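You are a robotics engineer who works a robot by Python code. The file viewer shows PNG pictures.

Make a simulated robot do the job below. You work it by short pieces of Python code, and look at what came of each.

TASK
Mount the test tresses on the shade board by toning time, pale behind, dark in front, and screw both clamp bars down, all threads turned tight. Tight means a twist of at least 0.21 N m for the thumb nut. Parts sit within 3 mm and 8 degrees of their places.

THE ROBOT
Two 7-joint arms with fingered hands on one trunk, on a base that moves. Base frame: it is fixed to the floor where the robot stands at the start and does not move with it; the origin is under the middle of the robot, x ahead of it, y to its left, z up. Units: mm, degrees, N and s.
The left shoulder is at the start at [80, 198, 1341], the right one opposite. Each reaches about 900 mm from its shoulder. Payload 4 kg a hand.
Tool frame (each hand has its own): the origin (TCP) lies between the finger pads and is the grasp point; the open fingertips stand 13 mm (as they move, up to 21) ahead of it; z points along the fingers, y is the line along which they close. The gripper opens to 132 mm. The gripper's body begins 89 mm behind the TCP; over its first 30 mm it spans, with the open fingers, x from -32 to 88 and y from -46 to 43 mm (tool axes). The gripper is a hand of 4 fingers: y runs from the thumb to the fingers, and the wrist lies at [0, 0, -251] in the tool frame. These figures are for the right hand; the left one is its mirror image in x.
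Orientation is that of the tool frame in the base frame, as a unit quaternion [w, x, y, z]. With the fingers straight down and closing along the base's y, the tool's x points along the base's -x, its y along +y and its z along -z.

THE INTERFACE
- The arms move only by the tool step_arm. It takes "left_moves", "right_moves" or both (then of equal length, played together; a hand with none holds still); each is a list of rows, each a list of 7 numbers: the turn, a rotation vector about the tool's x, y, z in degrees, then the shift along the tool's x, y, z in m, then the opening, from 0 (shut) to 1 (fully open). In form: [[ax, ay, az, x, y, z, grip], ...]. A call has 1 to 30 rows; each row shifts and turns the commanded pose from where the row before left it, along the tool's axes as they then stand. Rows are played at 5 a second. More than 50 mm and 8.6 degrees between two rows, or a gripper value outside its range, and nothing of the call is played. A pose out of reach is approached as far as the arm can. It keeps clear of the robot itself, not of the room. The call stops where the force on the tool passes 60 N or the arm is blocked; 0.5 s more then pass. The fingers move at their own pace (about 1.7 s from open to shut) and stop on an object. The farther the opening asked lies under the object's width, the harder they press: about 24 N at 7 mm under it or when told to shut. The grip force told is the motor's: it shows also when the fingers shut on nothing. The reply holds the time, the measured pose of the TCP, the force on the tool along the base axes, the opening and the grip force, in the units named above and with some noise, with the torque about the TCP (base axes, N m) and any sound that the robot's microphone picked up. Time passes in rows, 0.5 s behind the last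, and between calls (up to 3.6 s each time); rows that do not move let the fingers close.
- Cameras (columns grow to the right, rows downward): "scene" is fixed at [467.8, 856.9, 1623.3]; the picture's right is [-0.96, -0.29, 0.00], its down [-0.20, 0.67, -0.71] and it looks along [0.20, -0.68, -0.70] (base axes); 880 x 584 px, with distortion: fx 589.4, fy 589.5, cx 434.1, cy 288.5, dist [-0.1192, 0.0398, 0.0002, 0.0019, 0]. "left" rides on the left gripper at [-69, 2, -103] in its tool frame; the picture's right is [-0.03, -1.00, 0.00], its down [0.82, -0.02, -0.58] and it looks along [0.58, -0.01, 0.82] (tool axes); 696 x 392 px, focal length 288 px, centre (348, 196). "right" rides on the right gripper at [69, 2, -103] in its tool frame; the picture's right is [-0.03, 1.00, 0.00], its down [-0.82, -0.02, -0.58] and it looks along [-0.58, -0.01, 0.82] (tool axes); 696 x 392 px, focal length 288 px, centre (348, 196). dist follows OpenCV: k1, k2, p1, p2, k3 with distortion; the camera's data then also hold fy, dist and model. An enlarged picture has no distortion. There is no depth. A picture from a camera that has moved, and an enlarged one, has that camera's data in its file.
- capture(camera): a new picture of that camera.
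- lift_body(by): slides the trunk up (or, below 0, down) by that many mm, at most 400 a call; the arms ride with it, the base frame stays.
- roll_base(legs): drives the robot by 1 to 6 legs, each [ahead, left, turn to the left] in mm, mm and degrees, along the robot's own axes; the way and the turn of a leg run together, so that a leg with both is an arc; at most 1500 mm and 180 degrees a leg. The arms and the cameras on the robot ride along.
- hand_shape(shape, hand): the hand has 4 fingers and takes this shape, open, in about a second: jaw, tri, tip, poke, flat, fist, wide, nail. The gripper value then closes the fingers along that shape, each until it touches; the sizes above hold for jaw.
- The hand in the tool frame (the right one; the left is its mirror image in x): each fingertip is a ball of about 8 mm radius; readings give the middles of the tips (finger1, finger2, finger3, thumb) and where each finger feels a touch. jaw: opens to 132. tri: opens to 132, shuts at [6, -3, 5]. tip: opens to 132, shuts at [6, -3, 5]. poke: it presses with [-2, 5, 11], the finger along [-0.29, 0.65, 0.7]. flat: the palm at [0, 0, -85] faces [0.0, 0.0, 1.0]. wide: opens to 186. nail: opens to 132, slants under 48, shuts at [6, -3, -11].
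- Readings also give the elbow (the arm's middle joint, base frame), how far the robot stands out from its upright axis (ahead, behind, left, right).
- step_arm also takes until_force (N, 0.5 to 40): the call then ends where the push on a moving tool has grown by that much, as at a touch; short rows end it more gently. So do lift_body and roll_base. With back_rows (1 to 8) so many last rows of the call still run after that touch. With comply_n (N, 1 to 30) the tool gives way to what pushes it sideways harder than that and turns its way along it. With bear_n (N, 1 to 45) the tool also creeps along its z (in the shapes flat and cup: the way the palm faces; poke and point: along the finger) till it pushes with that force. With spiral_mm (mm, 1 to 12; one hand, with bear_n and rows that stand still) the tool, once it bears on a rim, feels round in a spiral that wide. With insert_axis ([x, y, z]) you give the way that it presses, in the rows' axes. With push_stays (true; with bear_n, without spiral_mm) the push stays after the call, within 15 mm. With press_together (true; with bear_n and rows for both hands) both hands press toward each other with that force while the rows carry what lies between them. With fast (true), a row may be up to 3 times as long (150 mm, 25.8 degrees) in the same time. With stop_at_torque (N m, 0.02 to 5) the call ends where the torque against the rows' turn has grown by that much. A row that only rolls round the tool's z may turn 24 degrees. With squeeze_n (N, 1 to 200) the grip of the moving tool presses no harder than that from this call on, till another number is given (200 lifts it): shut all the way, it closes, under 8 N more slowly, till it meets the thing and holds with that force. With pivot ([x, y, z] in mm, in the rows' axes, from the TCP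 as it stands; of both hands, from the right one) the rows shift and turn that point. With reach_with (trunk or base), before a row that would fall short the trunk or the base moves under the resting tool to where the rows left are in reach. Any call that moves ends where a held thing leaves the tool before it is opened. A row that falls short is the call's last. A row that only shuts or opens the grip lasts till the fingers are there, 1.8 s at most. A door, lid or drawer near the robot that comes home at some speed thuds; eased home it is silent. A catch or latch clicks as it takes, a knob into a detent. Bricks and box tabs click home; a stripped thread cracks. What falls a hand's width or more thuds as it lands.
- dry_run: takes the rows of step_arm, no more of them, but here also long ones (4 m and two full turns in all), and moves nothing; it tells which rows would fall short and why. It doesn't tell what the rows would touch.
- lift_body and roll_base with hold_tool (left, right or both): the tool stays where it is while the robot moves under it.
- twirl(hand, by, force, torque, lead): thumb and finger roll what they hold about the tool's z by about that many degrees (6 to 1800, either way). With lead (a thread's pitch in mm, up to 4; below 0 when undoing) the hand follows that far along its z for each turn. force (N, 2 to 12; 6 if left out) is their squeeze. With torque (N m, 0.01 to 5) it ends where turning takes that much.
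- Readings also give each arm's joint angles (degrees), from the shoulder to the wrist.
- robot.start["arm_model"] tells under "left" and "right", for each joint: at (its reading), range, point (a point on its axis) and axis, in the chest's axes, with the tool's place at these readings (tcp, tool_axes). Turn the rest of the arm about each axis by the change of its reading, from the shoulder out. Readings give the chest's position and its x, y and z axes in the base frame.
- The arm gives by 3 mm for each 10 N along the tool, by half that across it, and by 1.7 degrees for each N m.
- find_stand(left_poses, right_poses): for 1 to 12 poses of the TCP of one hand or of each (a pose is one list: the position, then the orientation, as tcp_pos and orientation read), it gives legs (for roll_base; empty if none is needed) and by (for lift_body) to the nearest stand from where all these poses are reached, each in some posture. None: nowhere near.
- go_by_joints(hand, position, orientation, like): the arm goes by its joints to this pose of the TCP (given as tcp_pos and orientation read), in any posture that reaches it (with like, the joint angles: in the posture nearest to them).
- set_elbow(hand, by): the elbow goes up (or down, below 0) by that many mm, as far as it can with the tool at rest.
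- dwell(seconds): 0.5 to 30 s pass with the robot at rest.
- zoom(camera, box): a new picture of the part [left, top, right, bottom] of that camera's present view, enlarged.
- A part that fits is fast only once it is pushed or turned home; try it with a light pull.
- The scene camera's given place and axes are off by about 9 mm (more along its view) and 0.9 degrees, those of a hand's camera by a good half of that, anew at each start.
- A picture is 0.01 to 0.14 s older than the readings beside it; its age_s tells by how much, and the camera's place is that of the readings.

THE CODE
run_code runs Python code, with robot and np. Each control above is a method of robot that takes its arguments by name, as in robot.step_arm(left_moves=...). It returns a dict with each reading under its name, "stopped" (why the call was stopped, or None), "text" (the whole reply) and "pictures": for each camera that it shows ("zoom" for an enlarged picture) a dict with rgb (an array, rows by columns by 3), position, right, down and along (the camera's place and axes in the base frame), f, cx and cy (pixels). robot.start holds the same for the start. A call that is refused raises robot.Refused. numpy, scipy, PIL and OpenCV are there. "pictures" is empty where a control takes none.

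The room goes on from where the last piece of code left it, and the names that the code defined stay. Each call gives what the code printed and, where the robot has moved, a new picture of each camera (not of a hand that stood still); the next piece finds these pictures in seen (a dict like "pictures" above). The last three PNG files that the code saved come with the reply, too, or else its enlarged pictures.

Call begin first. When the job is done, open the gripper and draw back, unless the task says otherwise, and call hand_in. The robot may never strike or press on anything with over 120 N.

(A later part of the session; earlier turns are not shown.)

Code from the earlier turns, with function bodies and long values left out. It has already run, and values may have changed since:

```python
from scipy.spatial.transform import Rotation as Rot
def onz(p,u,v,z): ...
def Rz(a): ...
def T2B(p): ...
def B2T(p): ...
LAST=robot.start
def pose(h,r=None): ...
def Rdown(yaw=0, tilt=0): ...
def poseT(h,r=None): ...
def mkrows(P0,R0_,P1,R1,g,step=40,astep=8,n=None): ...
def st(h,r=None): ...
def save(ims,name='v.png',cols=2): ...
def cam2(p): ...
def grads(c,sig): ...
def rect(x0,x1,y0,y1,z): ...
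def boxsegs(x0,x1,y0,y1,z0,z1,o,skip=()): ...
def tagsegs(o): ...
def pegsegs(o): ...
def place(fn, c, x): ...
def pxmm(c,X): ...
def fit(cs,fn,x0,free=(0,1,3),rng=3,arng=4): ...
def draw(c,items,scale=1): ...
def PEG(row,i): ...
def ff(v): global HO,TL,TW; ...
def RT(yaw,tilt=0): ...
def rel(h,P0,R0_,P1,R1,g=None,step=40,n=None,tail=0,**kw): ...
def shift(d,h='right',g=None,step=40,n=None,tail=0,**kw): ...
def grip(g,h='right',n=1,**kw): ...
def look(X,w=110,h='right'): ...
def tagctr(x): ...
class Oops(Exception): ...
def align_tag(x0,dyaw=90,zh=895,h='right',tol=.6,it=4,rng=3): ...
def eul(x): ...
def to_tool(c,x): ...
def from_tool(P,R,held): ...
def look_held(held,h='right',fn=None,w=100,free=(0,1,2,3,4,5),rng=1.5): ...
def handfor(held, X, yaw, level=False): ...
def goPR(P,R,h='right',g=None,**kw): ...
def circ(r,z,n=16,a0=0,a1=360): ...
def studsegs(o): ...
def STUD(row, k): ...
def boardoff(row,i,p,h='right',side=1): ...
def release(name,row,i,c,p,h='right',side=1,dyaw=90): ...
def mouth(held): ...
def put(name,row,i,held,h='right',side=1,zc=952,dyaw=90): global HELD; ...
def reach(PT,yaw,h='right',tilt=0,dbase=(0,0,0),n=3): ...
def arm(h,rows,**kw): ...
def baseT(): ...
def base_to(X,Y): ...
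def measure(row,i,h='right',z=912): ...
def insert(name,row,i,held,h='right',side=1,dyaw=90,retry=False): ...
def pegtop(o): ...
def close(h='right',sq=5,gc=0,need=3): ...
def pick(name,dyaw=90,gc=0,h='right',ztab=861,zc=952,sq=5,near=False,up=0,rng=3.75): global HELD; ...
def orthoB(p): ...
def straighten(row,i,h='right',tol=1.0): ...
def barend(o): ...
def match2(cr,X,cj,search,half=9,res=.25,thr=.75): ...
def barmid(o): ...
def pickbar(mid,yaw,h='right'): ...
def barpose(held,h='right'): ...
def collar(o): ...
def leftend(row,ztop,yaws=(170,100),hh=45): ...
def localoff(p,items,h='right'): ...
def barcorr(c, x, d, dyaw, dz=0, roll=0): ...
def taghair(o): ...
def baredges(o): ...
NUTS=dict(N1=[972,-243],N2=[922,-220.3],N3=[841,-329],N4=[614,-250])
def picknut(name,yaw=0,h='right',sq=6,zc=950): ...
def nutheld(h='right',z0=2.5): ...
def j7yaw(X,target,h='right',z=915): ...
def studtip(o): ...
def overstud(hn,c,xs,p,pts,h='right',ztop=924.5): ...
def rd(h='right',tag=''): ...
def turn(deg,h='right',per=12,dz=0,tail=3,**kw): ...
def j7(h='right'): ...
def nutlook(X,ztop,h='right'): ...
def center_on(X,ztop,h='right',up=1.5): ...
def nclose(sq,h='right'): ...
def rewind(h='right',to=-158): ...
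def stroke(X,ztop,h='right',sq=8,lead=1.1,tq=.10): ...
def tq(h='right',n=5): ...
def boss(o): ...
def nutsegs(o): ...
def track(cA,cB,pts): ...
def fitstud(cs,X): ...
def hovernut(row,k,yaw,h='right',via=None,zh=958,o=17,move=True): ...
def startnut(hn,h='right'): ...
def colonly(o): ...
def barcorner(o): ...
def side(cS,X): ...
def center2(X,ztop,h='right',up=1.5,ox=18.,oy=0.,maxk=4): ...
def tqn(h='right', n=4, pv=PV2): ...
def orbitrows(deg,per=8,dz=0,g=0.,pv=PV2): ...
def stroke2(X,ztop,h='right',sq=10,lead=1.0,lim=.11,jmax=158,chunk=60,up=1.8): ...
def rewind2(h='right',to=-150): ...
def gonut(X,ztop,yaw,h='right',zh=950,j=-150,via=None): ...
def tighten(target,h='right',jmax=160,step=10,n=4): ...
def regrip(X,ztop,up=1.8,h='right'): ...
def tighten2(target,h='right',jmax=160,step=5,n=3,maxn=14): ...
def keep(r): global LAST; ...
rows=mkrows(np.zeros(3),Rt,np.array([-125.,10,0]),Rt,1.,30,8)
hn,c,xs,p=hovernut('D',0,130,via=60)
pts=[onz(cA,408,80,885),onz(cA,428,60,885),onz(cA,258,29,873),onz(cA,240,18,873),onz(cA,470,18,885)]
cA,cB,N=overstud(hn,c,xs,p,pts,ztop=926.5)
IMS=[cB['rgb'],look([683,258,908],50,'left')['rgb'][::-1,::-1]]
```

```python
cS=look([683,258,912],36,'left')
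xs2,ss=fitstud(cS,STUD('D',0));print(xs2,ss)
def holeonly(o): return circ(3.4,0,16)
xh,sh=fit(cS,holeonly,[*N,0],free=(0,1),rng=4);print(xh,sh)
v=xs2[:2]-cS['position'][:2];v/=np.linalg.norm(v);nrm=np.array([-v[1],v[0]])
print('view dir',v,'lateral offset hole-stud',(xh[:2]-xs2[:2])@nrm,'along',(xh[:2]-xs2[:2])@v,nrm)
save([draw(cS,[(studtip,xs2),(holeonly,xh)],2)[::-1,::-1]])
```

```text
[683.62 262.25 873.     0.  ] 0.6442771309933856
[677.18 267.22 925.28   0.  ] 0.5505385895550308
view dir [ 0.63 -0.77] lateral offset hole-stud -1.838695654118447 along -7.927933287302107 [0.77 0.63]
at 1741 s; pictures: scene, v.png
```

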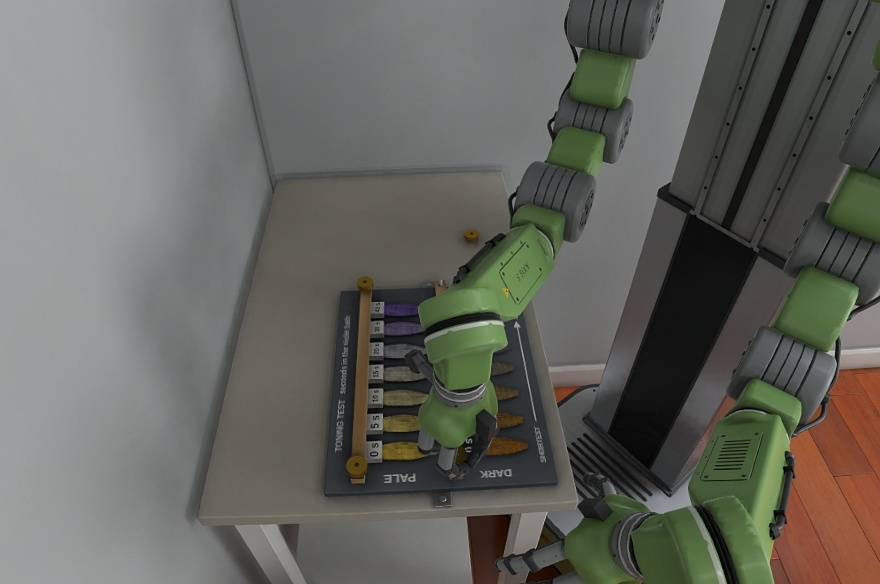

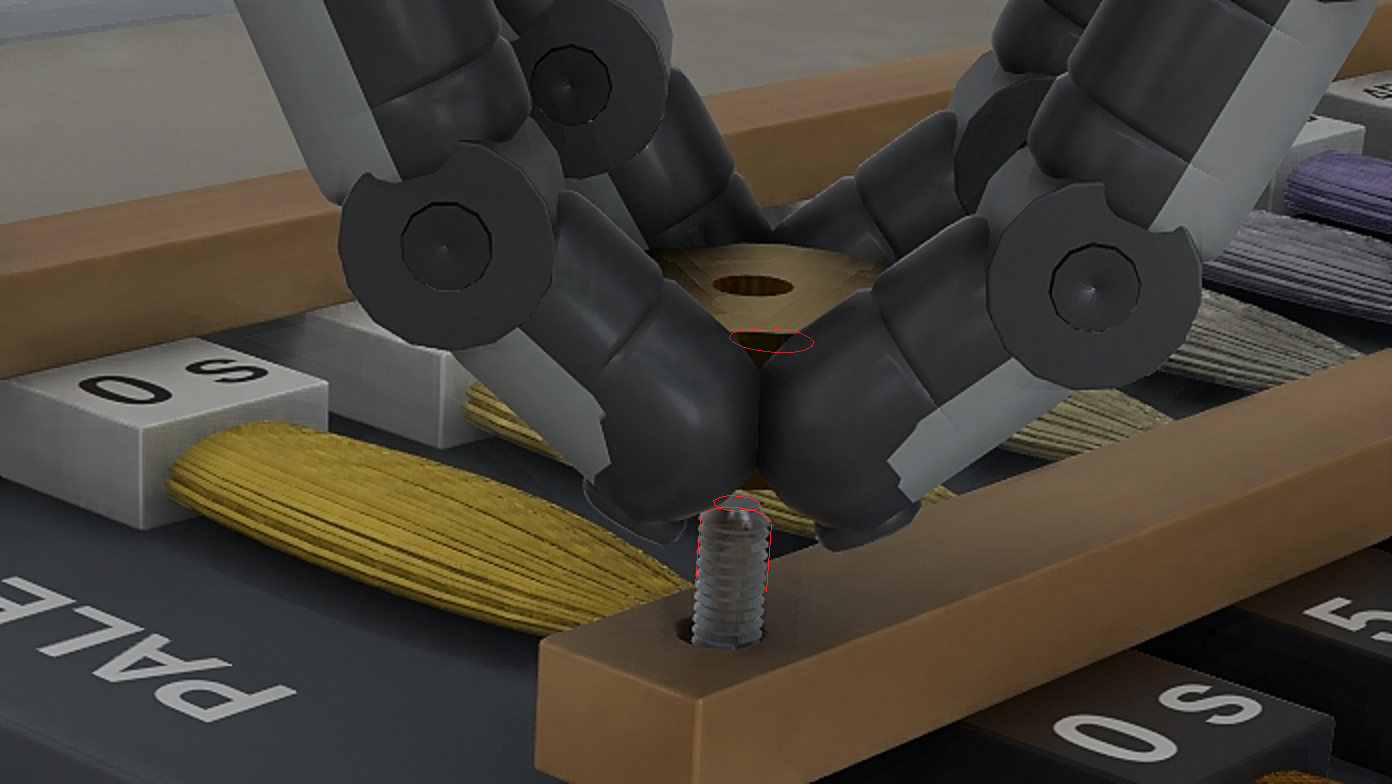

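```python
IMS=[]
x=startnut(hn)
IMS.append(look([683,258,903],50,'left')['rgb'][::-1,::-1]);save(IMS)
```

```text
touch P [681.76 261.01 913.7 ] yaw 130.1 F [-1.29  2.67 -0.7 ] Tq [0.03, 0.0, 0.0] gap 0.0 6.0 j7 -27.8 | stopped in row 24 (right hand): the force on the tool changed by as much as was asked; the commanded pose now lies on the row's line, as far along as the tool got
  bear P [681.86 261.29 913.5 ] yaw 130.1 F [-0.97  1.36  2.35] Tq [0.04, 0.03, -0.01] gap 0.0 6.7 j7 -27.7 | None
  turn P [682.5  261.92 912.7 ] yaw 42.1 F [0.36 0.07 2.29] Tq [0.0, -0.05, 0.04] gap 0.0 5.6 j7 54.6 | None
  turn P [683.43 262.76 912.  ] yaw -45.9 F [ 2.47 -1.09  2.04] Tq [-0.01, -0.07, 0.0] gap 0.0 5.5 j7 137.0 | None
  turn P [683.61 262.38 912.9 ] yaw -68.0 F [ 0.92 -1.71  2.22] Tq [-0.01, 0.0, 0.02] gap 0.0 5.8 j7 157.7 | None
  held [-1.85 -1.37  0.  ] 0.6 free [-1.57 -1.35 -0.31] [-0.18 -1.43] 0.61 gap 0.0 6.7
  nut [683.7  261.93 913.25   0.    -0.18  -1.43]
at 1756 s; pictures: scene, right, v.png
```

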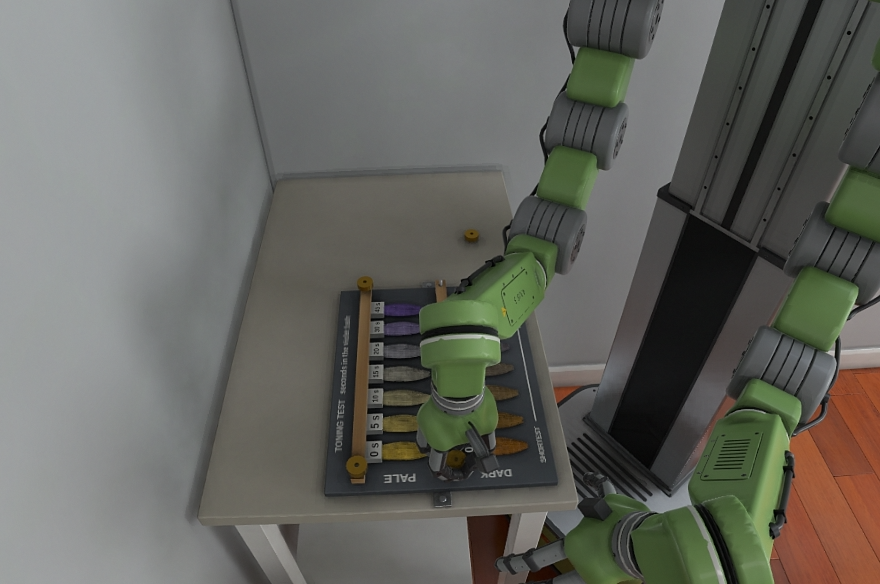

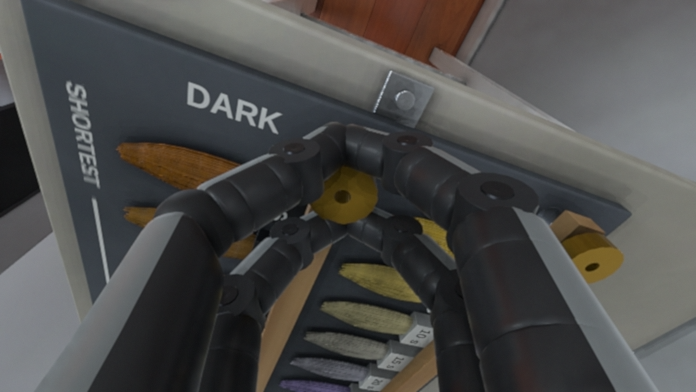

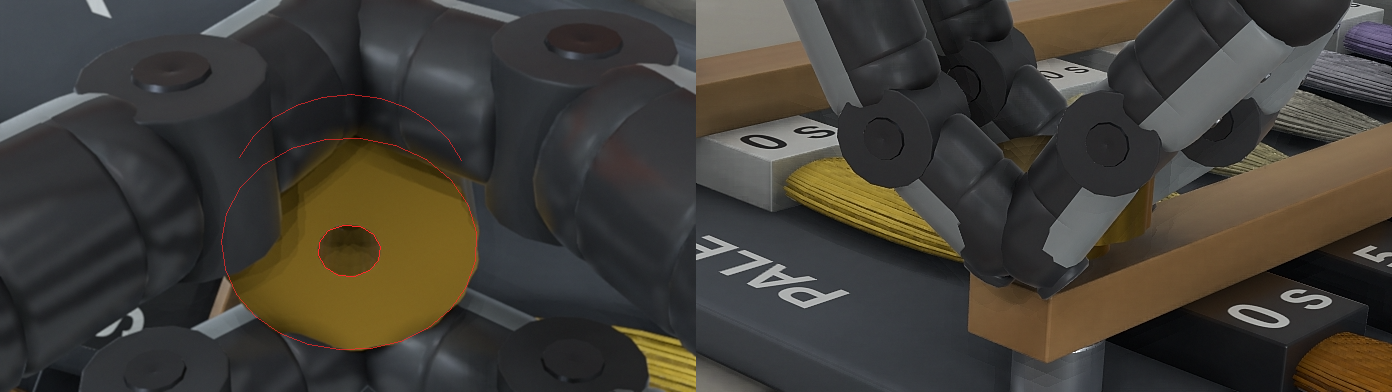

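```python
grip(.34,'right',n=3);shift([0,0,24],'right',step=6)
XDL=np.array([683.9,262.3,873.])
cS=look([683,258,898],50,'left');IMS=[cS['rgb'][::-1,::-1]]
x,s=fit(cS,nutsegs,[*XDL[:2],914,0],free=(0,1,2),rng=2);print(x,s)
x,s,c=nutlook(XDL,914);print(x,s);IMS.append(draw(c,[(nutsegs,x)]))
save(IMS)
```

```text
[682.24 264.39 916.21   0.  ] 0.8016744037493226
[684.18 262.25 914.78   0.  ] 0.7336533954915619
at 1760 s; pictures: scene, right, v.png
```

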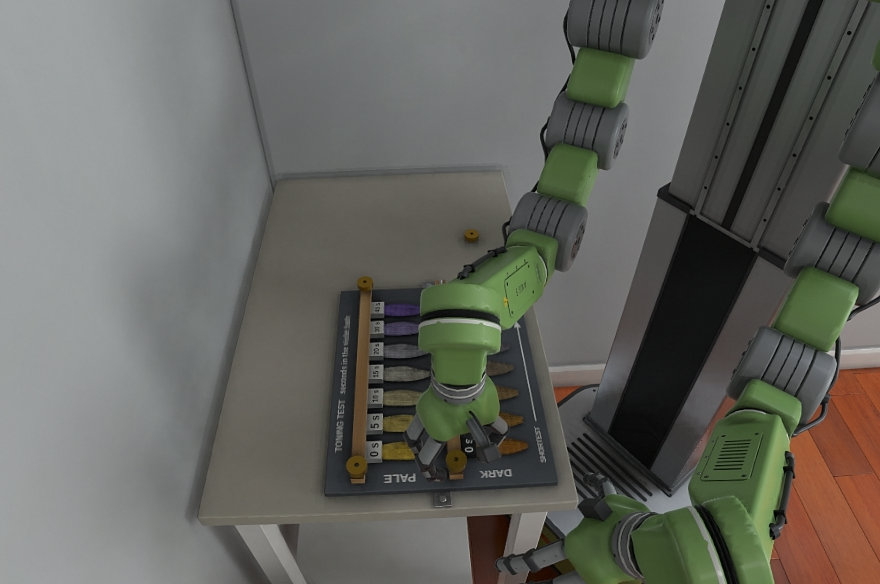

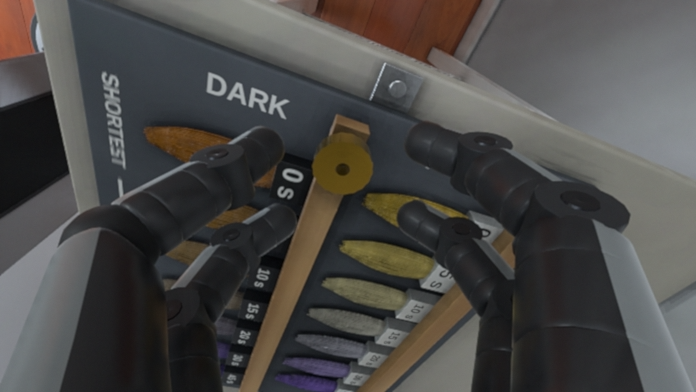

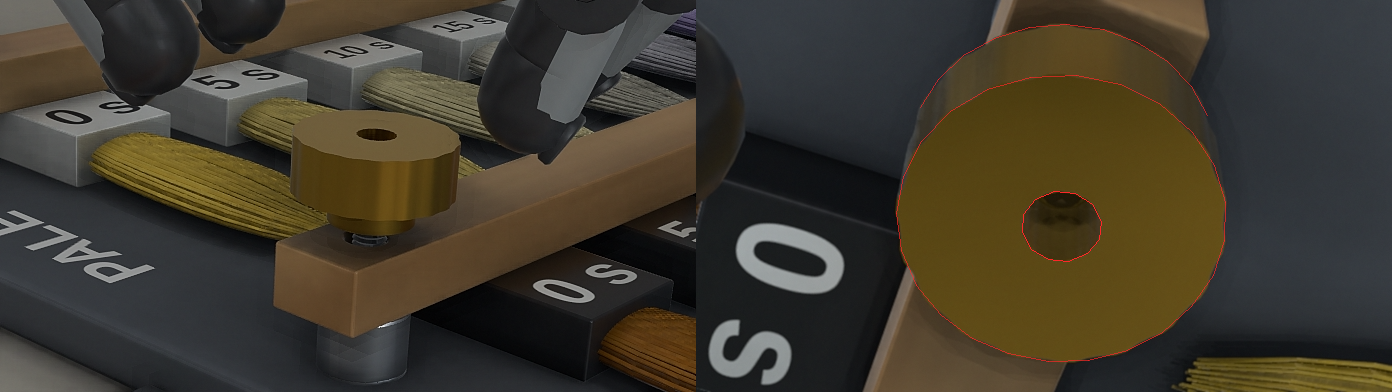

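```python
IMS=[]
P,e=poseT('right')
x=gonut(XDL,914.8,e[0],zh=940,j=-150)
zt=914.8
for k in range(3):
    x,tot,t=stroke2(XDL,zt,lim=.09,up=2.0,chunk=80,sq=12)
    zt-=tot/360
    if t>=.09: break
    if k<2: rewind2()
grip(.34,'right',n=3);shift([0,0,26],'right',step=8)
cS=look([683,258,898],50,'left');IMS.append(cS['rgb'][::-1,::-1])
x,s=fit(cS,nutsegs,[*XDL[:2],913,0],free=(0,1,2),rng=2);print(x,s)
save(IMS)
```

```text
seen [683.94 262.6  915.35] 0.76
right T [678.37 243.98 919.6 ] ypr [-105.23   -0.32   -0.35] F [ 0.82 -0.07 -0.3 ] gap 45.1 gf 0.1 q [-24.3, 0.0, 75.4, 23.5, 137.1, 122.9, -147.9]
  nut [683.65 263.37 914.83] 0.75 err [ 0.48 -0.48 -0.09]
  touch [[19.8, 14.1, 5.0], None, None, [17.8, -12.4, 5.0]]
    80 -70 [0.02 0.03 0.05] [1.06 2.44 0.15] 916.2 None
    160 6 [ 0.01 -0.02  0.02] [ 3.16 -0.36  0.05] 916.3 None
    240 79 [0.03 0.01 0.01] [ 0.67 -1.72  0.05] 915.1 None
    320 151 [-0.01 -0.01  0.04] [ 0.09 -0.67 -0.3 ] 916.6 None
  nut [683.62 262.93 913.91] 0.75 err [ 0.17 -0.1   0.31]
  touch [[17.2, 14.8, 4.0], None, None, [20.0, -13.8, 4.9]]
    80 -68 [-0.01  0.04  0.01] [2.2  0.4  0.25] 915.0 None
    160 9 [ 0.05 -0.02  0.03] [ 2.78 -1.13 -0.25] 914.4 None
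    240 82 [ 0.03 -0.03  0.01] [ 2.51 -1.3  -0.05] 915.7 None
    318 152 [-0.   -0.02 -0.02] [-0.12 -3.4  -0.05] 913.9 None
  nut [683.44 262.15 913.08] 0.76 err [0.05 0.45 0.12]
  touch [[19.1, 13.3, 4.4], None, None, [17.9, -13.5, 4.3]]
    80 -67 [-0.02 -0.    0.01] [-0.53  0.45 -0.35] 914.9 None
    160 9 [0.02 0.02 0.01] [1.64 1.81 0.05] 914.0 None
    240 82 [ 0.03 -0.04  0.01] [0.61 2.22 0.25] 913.3 None
    317 152 [-0.01  0.    0.02] [-0.95  0.01 -0.3 ] 913.0 None
[682.26 264.34 913.97   0.  ] 0.7983019392025438
at 1862 s; pictures: scene, right, v.png
```

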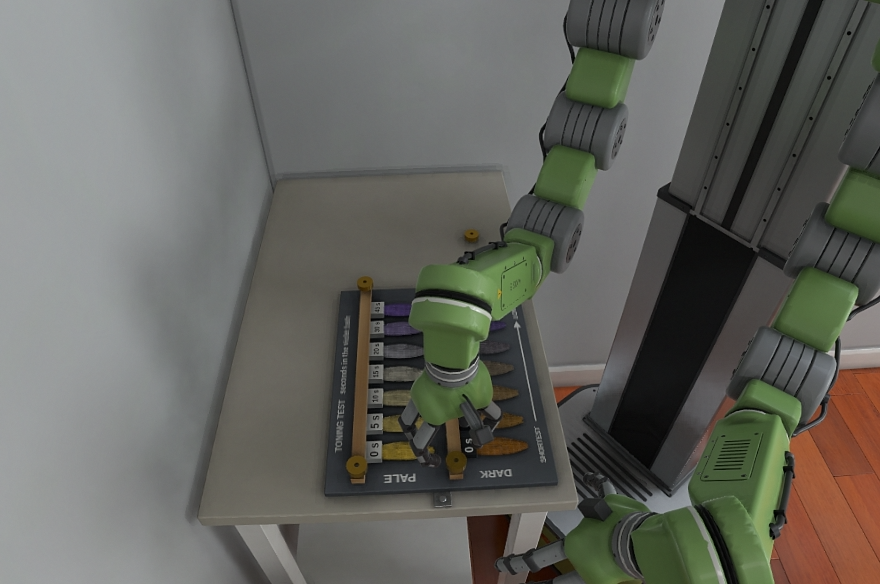

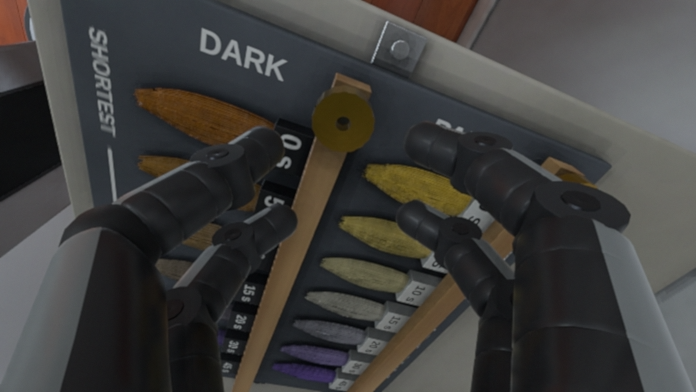

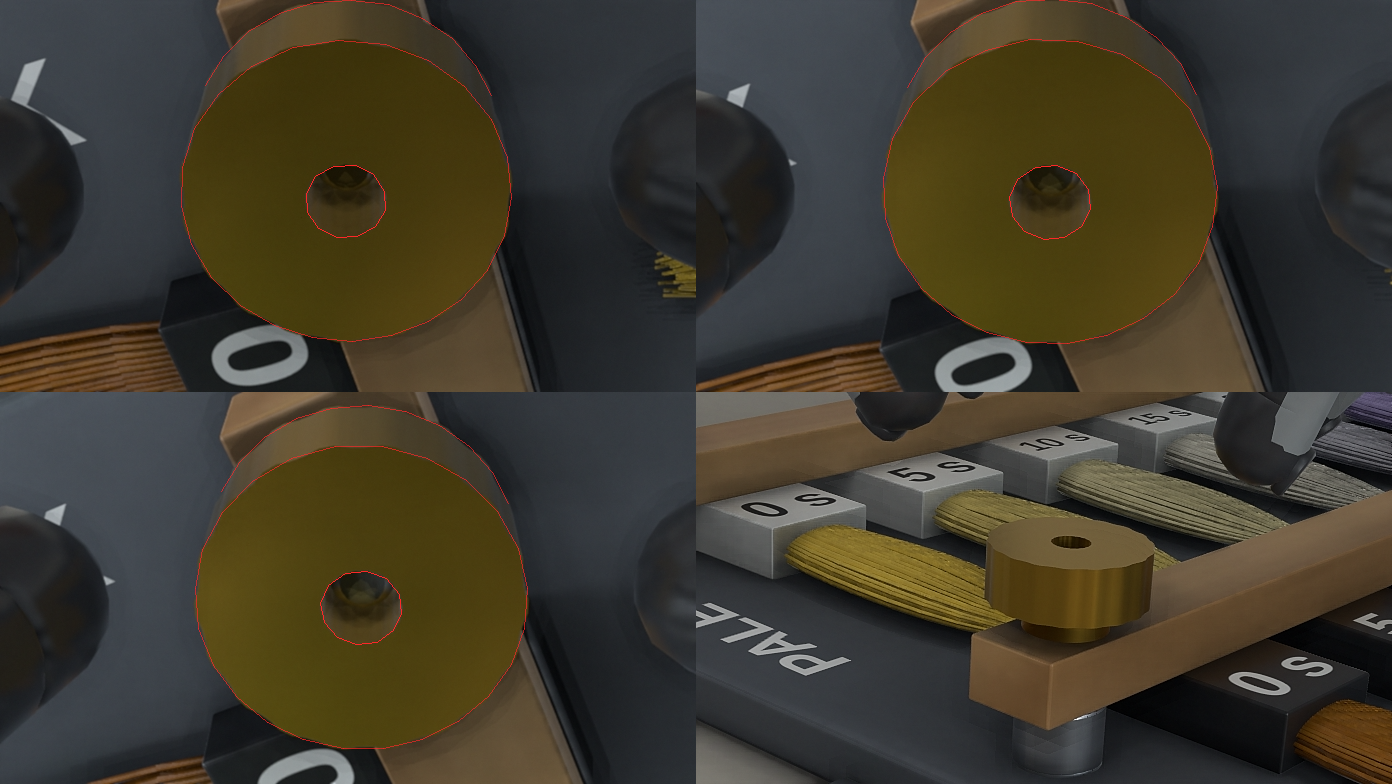

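```python
shift([0,0,25],'right',step=13)
def base_shift(X,Y):
    b=baseT();d=Rz(-b[2])@[X-b[0],Y-b[1],0]
    r=keep(robot.roll_base(legs=[[float(d[0]),float(d[1]),0.]]));print(r['stopped']);r=keep(robot.dwell(seconds=1.5));print('base',baseT())
print(baseT())
for P_,y in (([614,-250,875],0),([685,-87,913],60),([684,262,913],110)): print(reach(P_,y,dbase=(140-254,-10+53,0)))
base_shift(140,-10);st('right');st('left')
```

```text
[254.48 -52.83  35.5 ]
(0.0, array([ 58., -33.,  61.,  80., 126., 140.,  13.]))
(0.0, array([ 29., -29.,  76.,  61., 126., 140., -18.]))
(0.0, array([-11.,  21.,  42.,  39., 134., 128., -19.]))
None
base [138.02  -9.31  35.  ]
right T [574.91 290.17 965.7 ] ypr [-67.61  -0.16   0.17] F [ 0.83  0.56 -0.4 ] gap 44.2 gf 0.0 q [-23.0, 13.6, 41.0, 64.1, 104.5, 165.2, 140.4]
left T [457.79 427.   944.3 ] ypr [125.08 -16.37 -27.88] F [-0.25 -0.12 -0.4 ] gap 130.8 gf 0.1 q [13.9, 2.7, 42.9, 67.2, 141.7, 162.9, -67.9]
at 1866 s; pictures: scene, right, left
```

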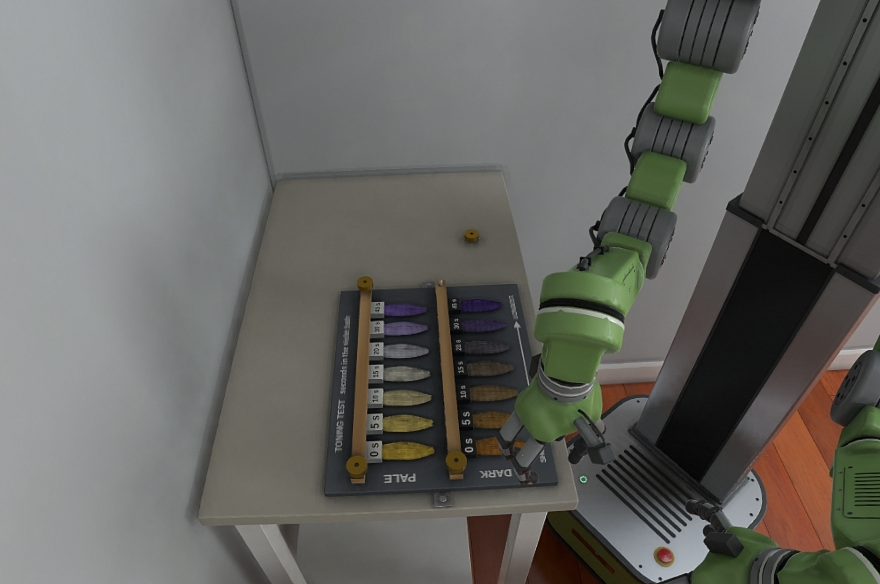

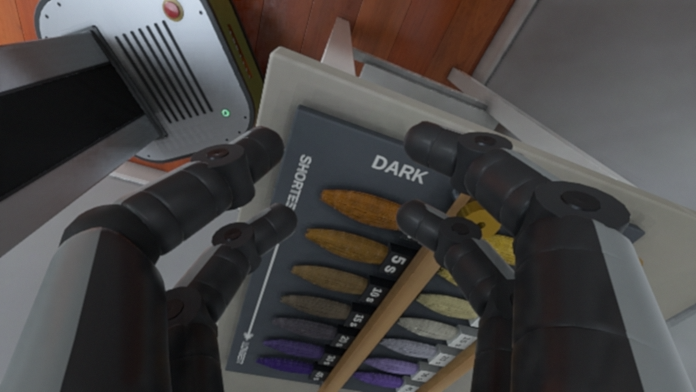

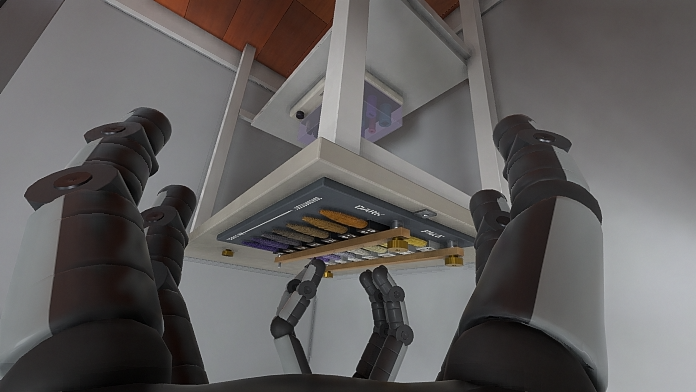

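```python
IMS=[]
goPR([670,20,960],RT(-20),'right',g=.22,step=30)
hn,s,c,p,x=picknut('N4',yaw=0,sq=6)
st('right');save(IMS)
```

```text
STOPPED: stopped in row 4 (right hand): the arm was blocked (arm near the robot's body); the commanded pose is now the measured one
Traceback (most recent call last):
  File "code81", line 15, in picknut
    goPR([x[0],x[1],908],R,h,g=.22,step=15,tail=2)
    ~~~~^^^^^^^^^^^^^^^^^^^^^^^^^^^^^^^^^^^^^^^^^^
  File "code27", line 21, in goPR
    P0,R0_=pose(h);return rel(h,B2T(P0),Rz(-TA)@R0_,P,R,g,**kw)
                          ~~~^^^^^^^^^^^^^^^^^^^^^^^^^^^^^^^^^^
  File "code22", line 12, in rel
    return arm(h,rows,**kw)
  File "code41", line 6, in arm
    print('STOPPED:',s);raise Oops(s)
                        ^^^^^^^^^^^^^
Oops: stopped in row 4 (right hand): the arm was blocked (arm near the robot's body); the commanded pose is now the measured one
at 1872 s; pictures: scene, right
```

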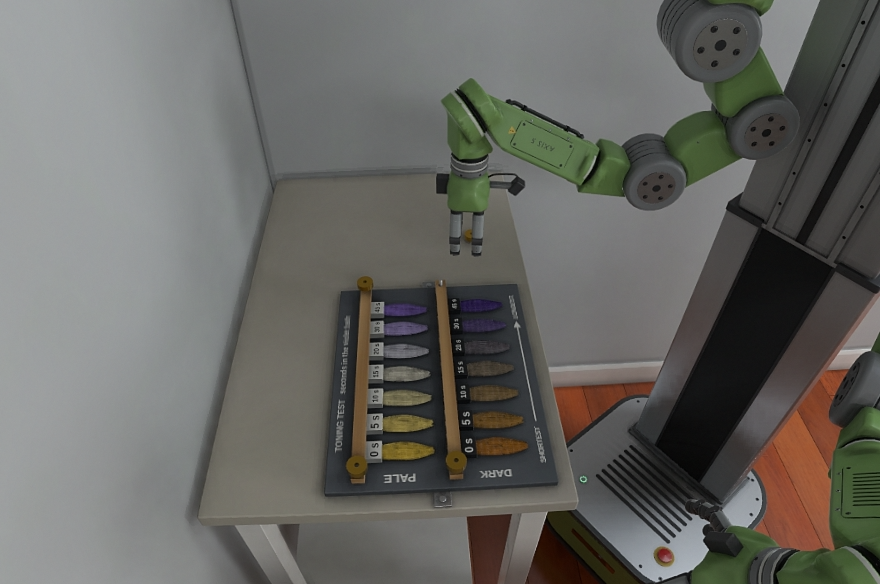

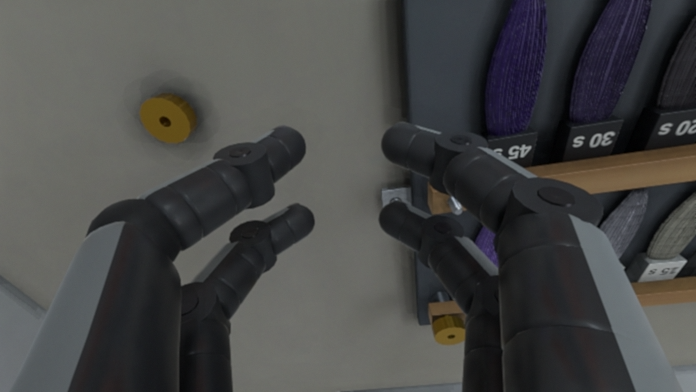

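```python
st('right');print(LAST['chest position'],B2T(LAST['right_elbow']),baseT(),LAST['right_wrist_force'])
def q4(R): 
    q=Rot.from_matrix(R).as_quat();return [float(q[3]),*map(float,q[:3])]
poses=[[*map(float,T2B(P_)),*q4(Rdown(y,0))] for P_,y in (([614,-250,875],0),([614,-250,950],0),([685,-87,913],60),([667,-87,913],180),([703,-87,913],0))]
r=robot.find_stand(right_poses=poses);print(r['text'][:500])
```

```text
right T [ 635.62 -146.06  944.7 ] ypr [-7.72  0.11  0.03] F [-0.11 -0.92  0.5 ] gap 28.3 gf 0.1 q [39.6, -40.7, 80.9, 75.9, 112.3, 157.0, 25.5]
[134.9, 39.5, 1325.4] [ 344.54 -127.18 1094.6 ] [138.02  -9.31  35.  ] [0.2, -0.9, 0.5]
legs: []
by: 0.0
at 1872 s; pictures: scene
```

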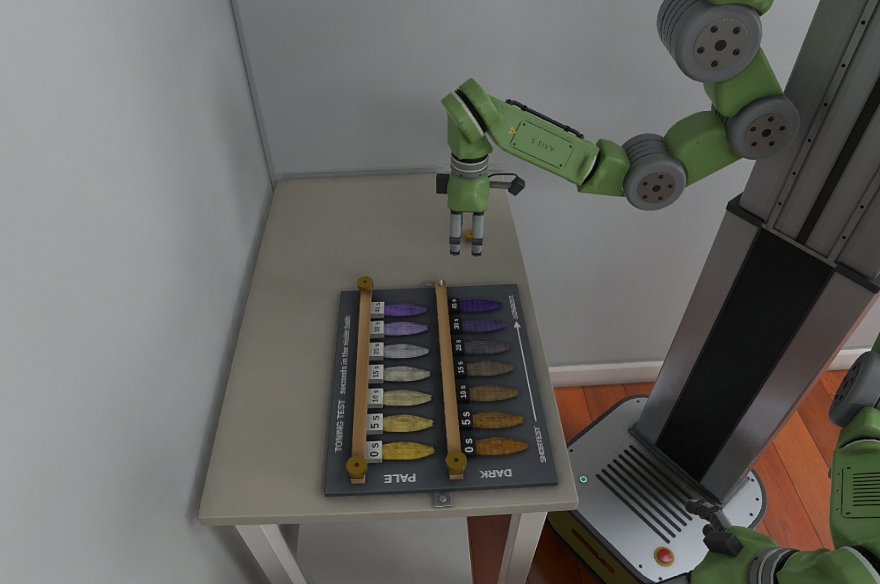

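```python
base_shift(60,-12);st('right')
P,R=pose('right')
rows=mkrows(P,R,T2B([615,-250,950]),Rdown(0,0),.22,30,8)
print(robot.dry_run(right_moves=rows+[[0,0,0,0,0,.075,.22]])['text'][:400])
```

```text
None
base [ 61.33 -11.51  35.2 ]
right T [ 557.83 -149.89  944.  ] ypr [-7.72  0.11  0.03] F [-0.13 -0.06  0.3 ] gap 28.3 gf 0.0 q [39.6, -40.7, 80.9, 75.9, 112.3, 156.9, 25.5]
every row is in reach
right fingertips at the last pose, as now bent (base frame): [[639.0, -19.0, 870.0], [673.0, -7.0, 870.0], [687.0, -48.0, 870.0], [653.0, -60.0, 870.0]]
at 1875 s; pictures: scene, right, left
```

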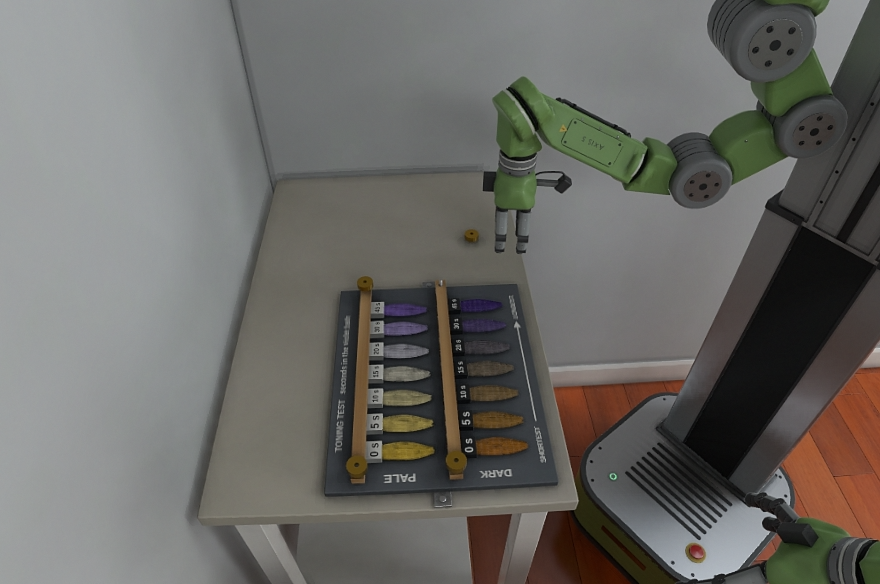

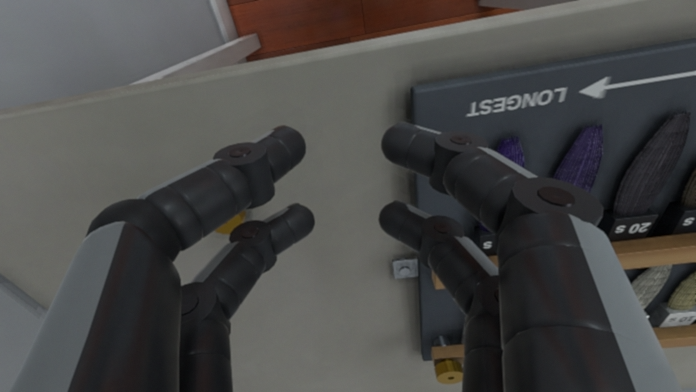

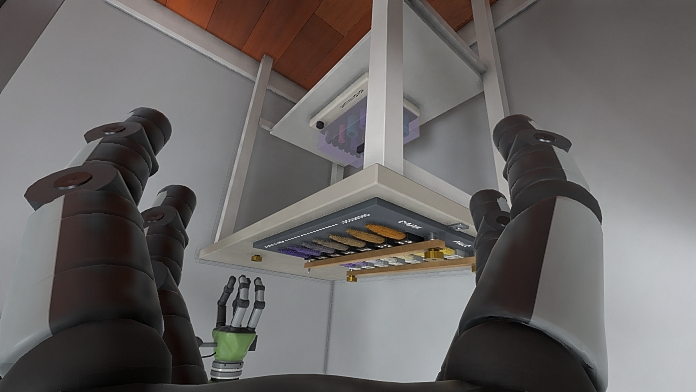

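```python
IMS=[]
goPR([620,-175,950],RT(-5),'right',g=.22,step=20,tail=1);st('right')
goPR([614,-250,950],RT(0),'right',g=.22,step=20,tail=1);st('right')
hn,s,c,p,x=picknut('N4',yaw=0,sq=6)
st('right');save(IMS)
```

```text
right T [ 618.44 -172.58  950.  ] ypr [-4.84  0.22  0.05] F [ 0.75 -0.58  0.1 ] gap 28.3 gf 0.0 q [42.4, -25.3, 79.6, 59.5, 117.3, 151.1, 25.0]
right T [ 615.2  -251.83  949.7 ] ypr [ 0.03  0.   -0.  ] F [ 0.34 -0.54 -0.8 ] gap 28.3 gf 0.1 q [53.9, -22.8, 80.6, 55.0, 120.0, 147.9, 11.2]
  nut [ 615.17 -250.83] 0.74 err [ 1.01 -1.19]
  nut [ 616.42 -250.34] 0.76 err [-0.77  0.03]
  nut [ 615.63 -250.27] 0.75 err [0.67 0.74]
  touch z 874.9
  gap 0.0 4.0 [[18.1, 6.6, 4.7], [-17.5, 7.2, 4.1], [-18.6, -8.1, 5.4], [18.7, -6.2, 4.9]] [[14.7, 2.5, 5.3], [-12.9, 4.5, 4.3], [-14.4, -3.8, 4.7], [14.7, -2.2, 4.1]]
  held [-2.76 -0.32  2.48] 0.67 free [-1.55 -0.31  0.82] [-1.03 -0.39] 0.72 gap 0.0 4.1
right T [ 614.61 -251.41  893.4 ] ypr [-0.09  0.36 -0.06] F [ 0.54  0.02 -0.6 ] gap 0.0 gf 4.1 q [53.8, -19.6, 67.4, 60.1, 127.2, 138.4, 18.6]
at 1889 s; pictures: scene, right, v.png
```

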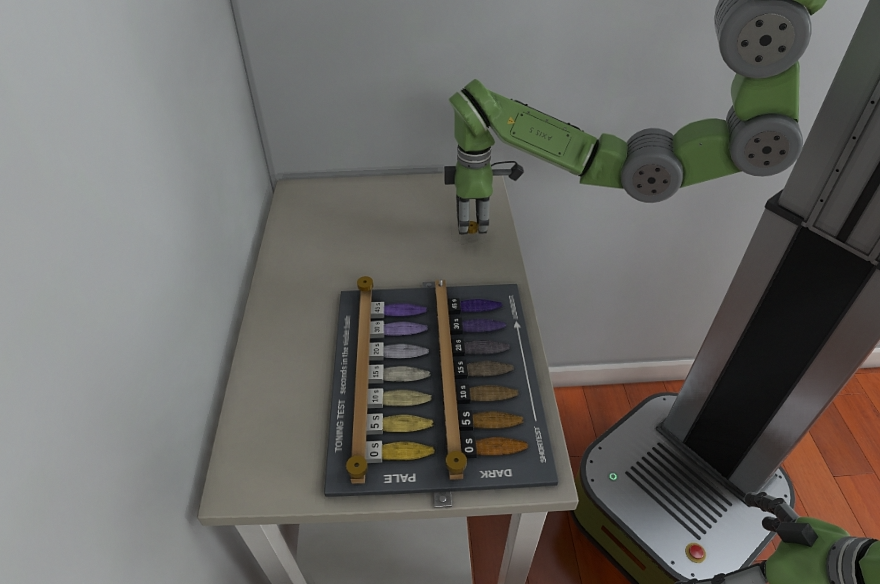

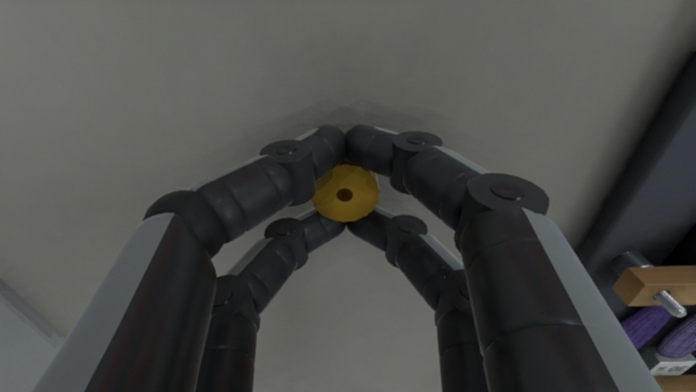

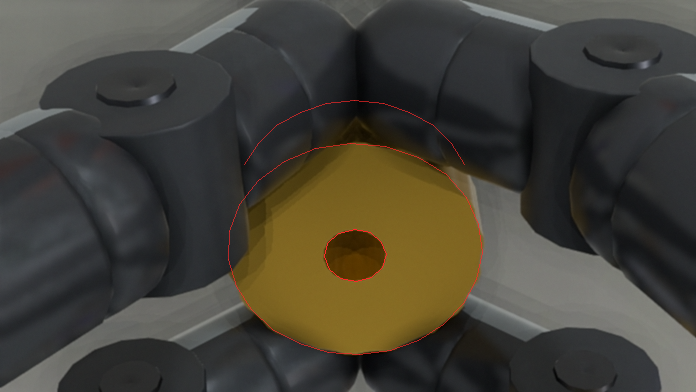

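```python
IMS=[]
hn,c,xs,p=hovernut('D',1,20)
st('right');print(hn)
IMS.append(p['rgb']);save(IMS)
```

```text
held [-1.07 -0.58  0.  ] 0.73 free [-0.92 -0.67 -0.15] [-0.98  1.61] 0.74 gap 0.0 4.3
  stud [ 0.83 -0.62] 0.73
right T [701.73 -81.19 958.5 ] ypr [19.85 -0.23  0.46] F [ 0.19 -0.07 -0.1 ] gap 0.0 gf 4.3 q [29.9, -1.8, 67.2, 47.3, 121.1, 147.1, 16.2]
(array([-0.92, -0.67, -0.15]), array([[-0.94, -0.34,  0.02],
       [-0.34,  0.94, -0.02],
       [-0.01, -0.02, -1.  ]]))
at 1894 s; pictures: scene, right, v.png
```

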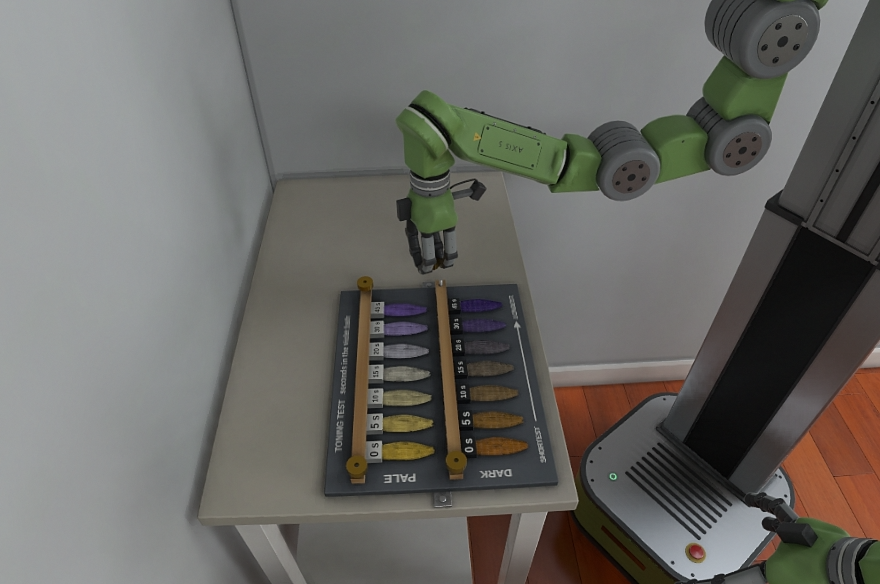

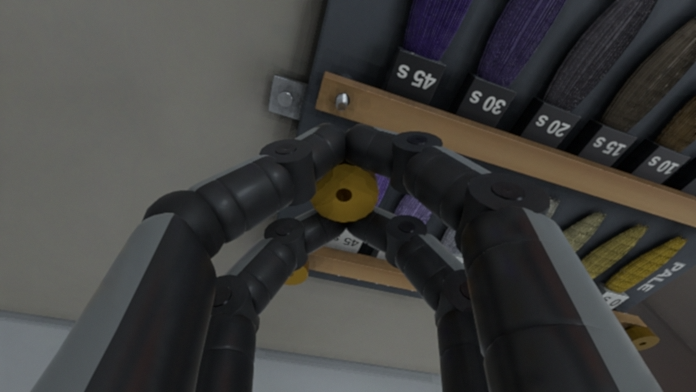

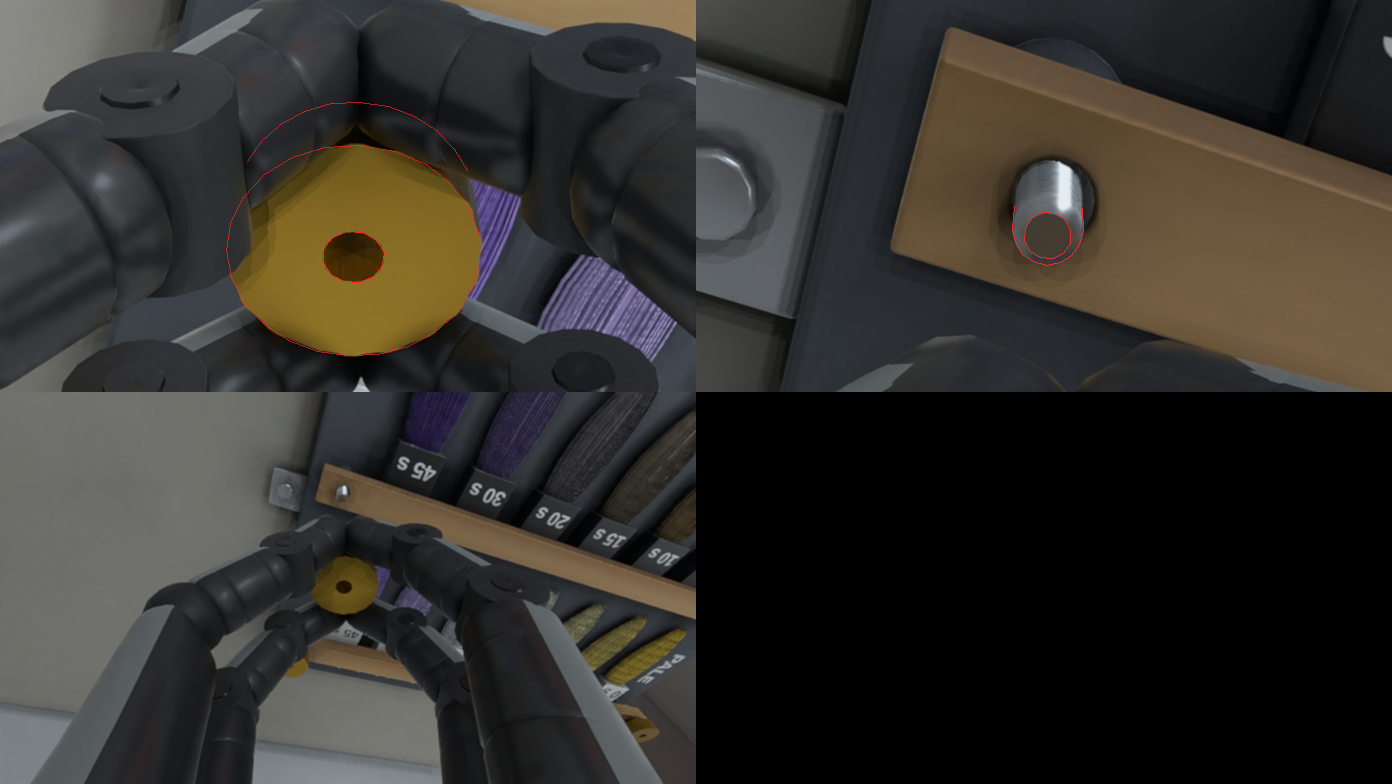

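```python
cA=cam2(p)
pts=[onz(cA,403,71,885),onz(cA,423,79,885),onz(cA,477,97,885),onz(cA,494,105,885),onz(cA,556,128,885)]
cA,cB,N=overstud(hn,c,xs,p,pts,ztop=926.5)
IMS=[cB['rgb']]
d=track(cA,cB,pts);e=xs[:2]+np.median(d,0)-N[:2];print(e,len(d))
if np.abs(e).max()<.9:
    x=startnut(hn)
save(IMS)
```

```text
over: err [-0.29  1.04] off [[-0.99, 0.3], [-0.67, 0.42], [-0.65, 0.49], [-0.59, 0.58]] ztop 926.9
  over: err [ 0.06 -0.89] off [[-1.71, -0.12], [-1.5, -0.46], [-1.48, -0.48], [-1.49, -0.78]] ztop 925.8
  over: err [0.26 0.09] off [[-1.46, -0.16], [-1.14, -0.31], [-1.13, -0.3], [-1.1, -0.46]] ztop 926.2
[0.32 0.18] 4
  touch P [684.53 -88.02 919.7 ] yaw 20.0 F [ 1.26 -0.02  0.  ] Tq [-0.05, 0.03, -0.02] gap 0.0 4.7 j7 19.7 | stopped in row 12 (right hand): the force on the tool changed by as much as was asked; the commanded pose now lies on the row's line, as far along as the tool got
  bear P [683.26 -88.31 915.3 ] yaw 20.0 F [2.34 0.67 0.19] Tq [0.01, 0.01, 0.02] gap 0.0 5.8 j7 20.4 | None
  turn P [684.09 -88.07 913.2 ] yaw -68.1 F [ 2.49 -1.37  2.23] Tq [0.03, -0.05, 0.04] gap 0.0 6.0 j7 99.2 | None
  turn P [683.99 -88.36 912.8 ] yaw -129.7 F [-0.25 -1.46  2.61] Tq [-0.01, 0.02, 0.01] gap 0.0 6.1 j7 152.6 | None
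  held [-1.38 -0.21  0.  ] 0.69 free [-1.34 -0.22 -0.07] [ 2.1  -0.79] 0.71 gap 0.0 6.1
  nut [684.27 -88.17 913.3    0.     2.1   -0.79]
at 1908 s; pictures: scene, right, v.png
```

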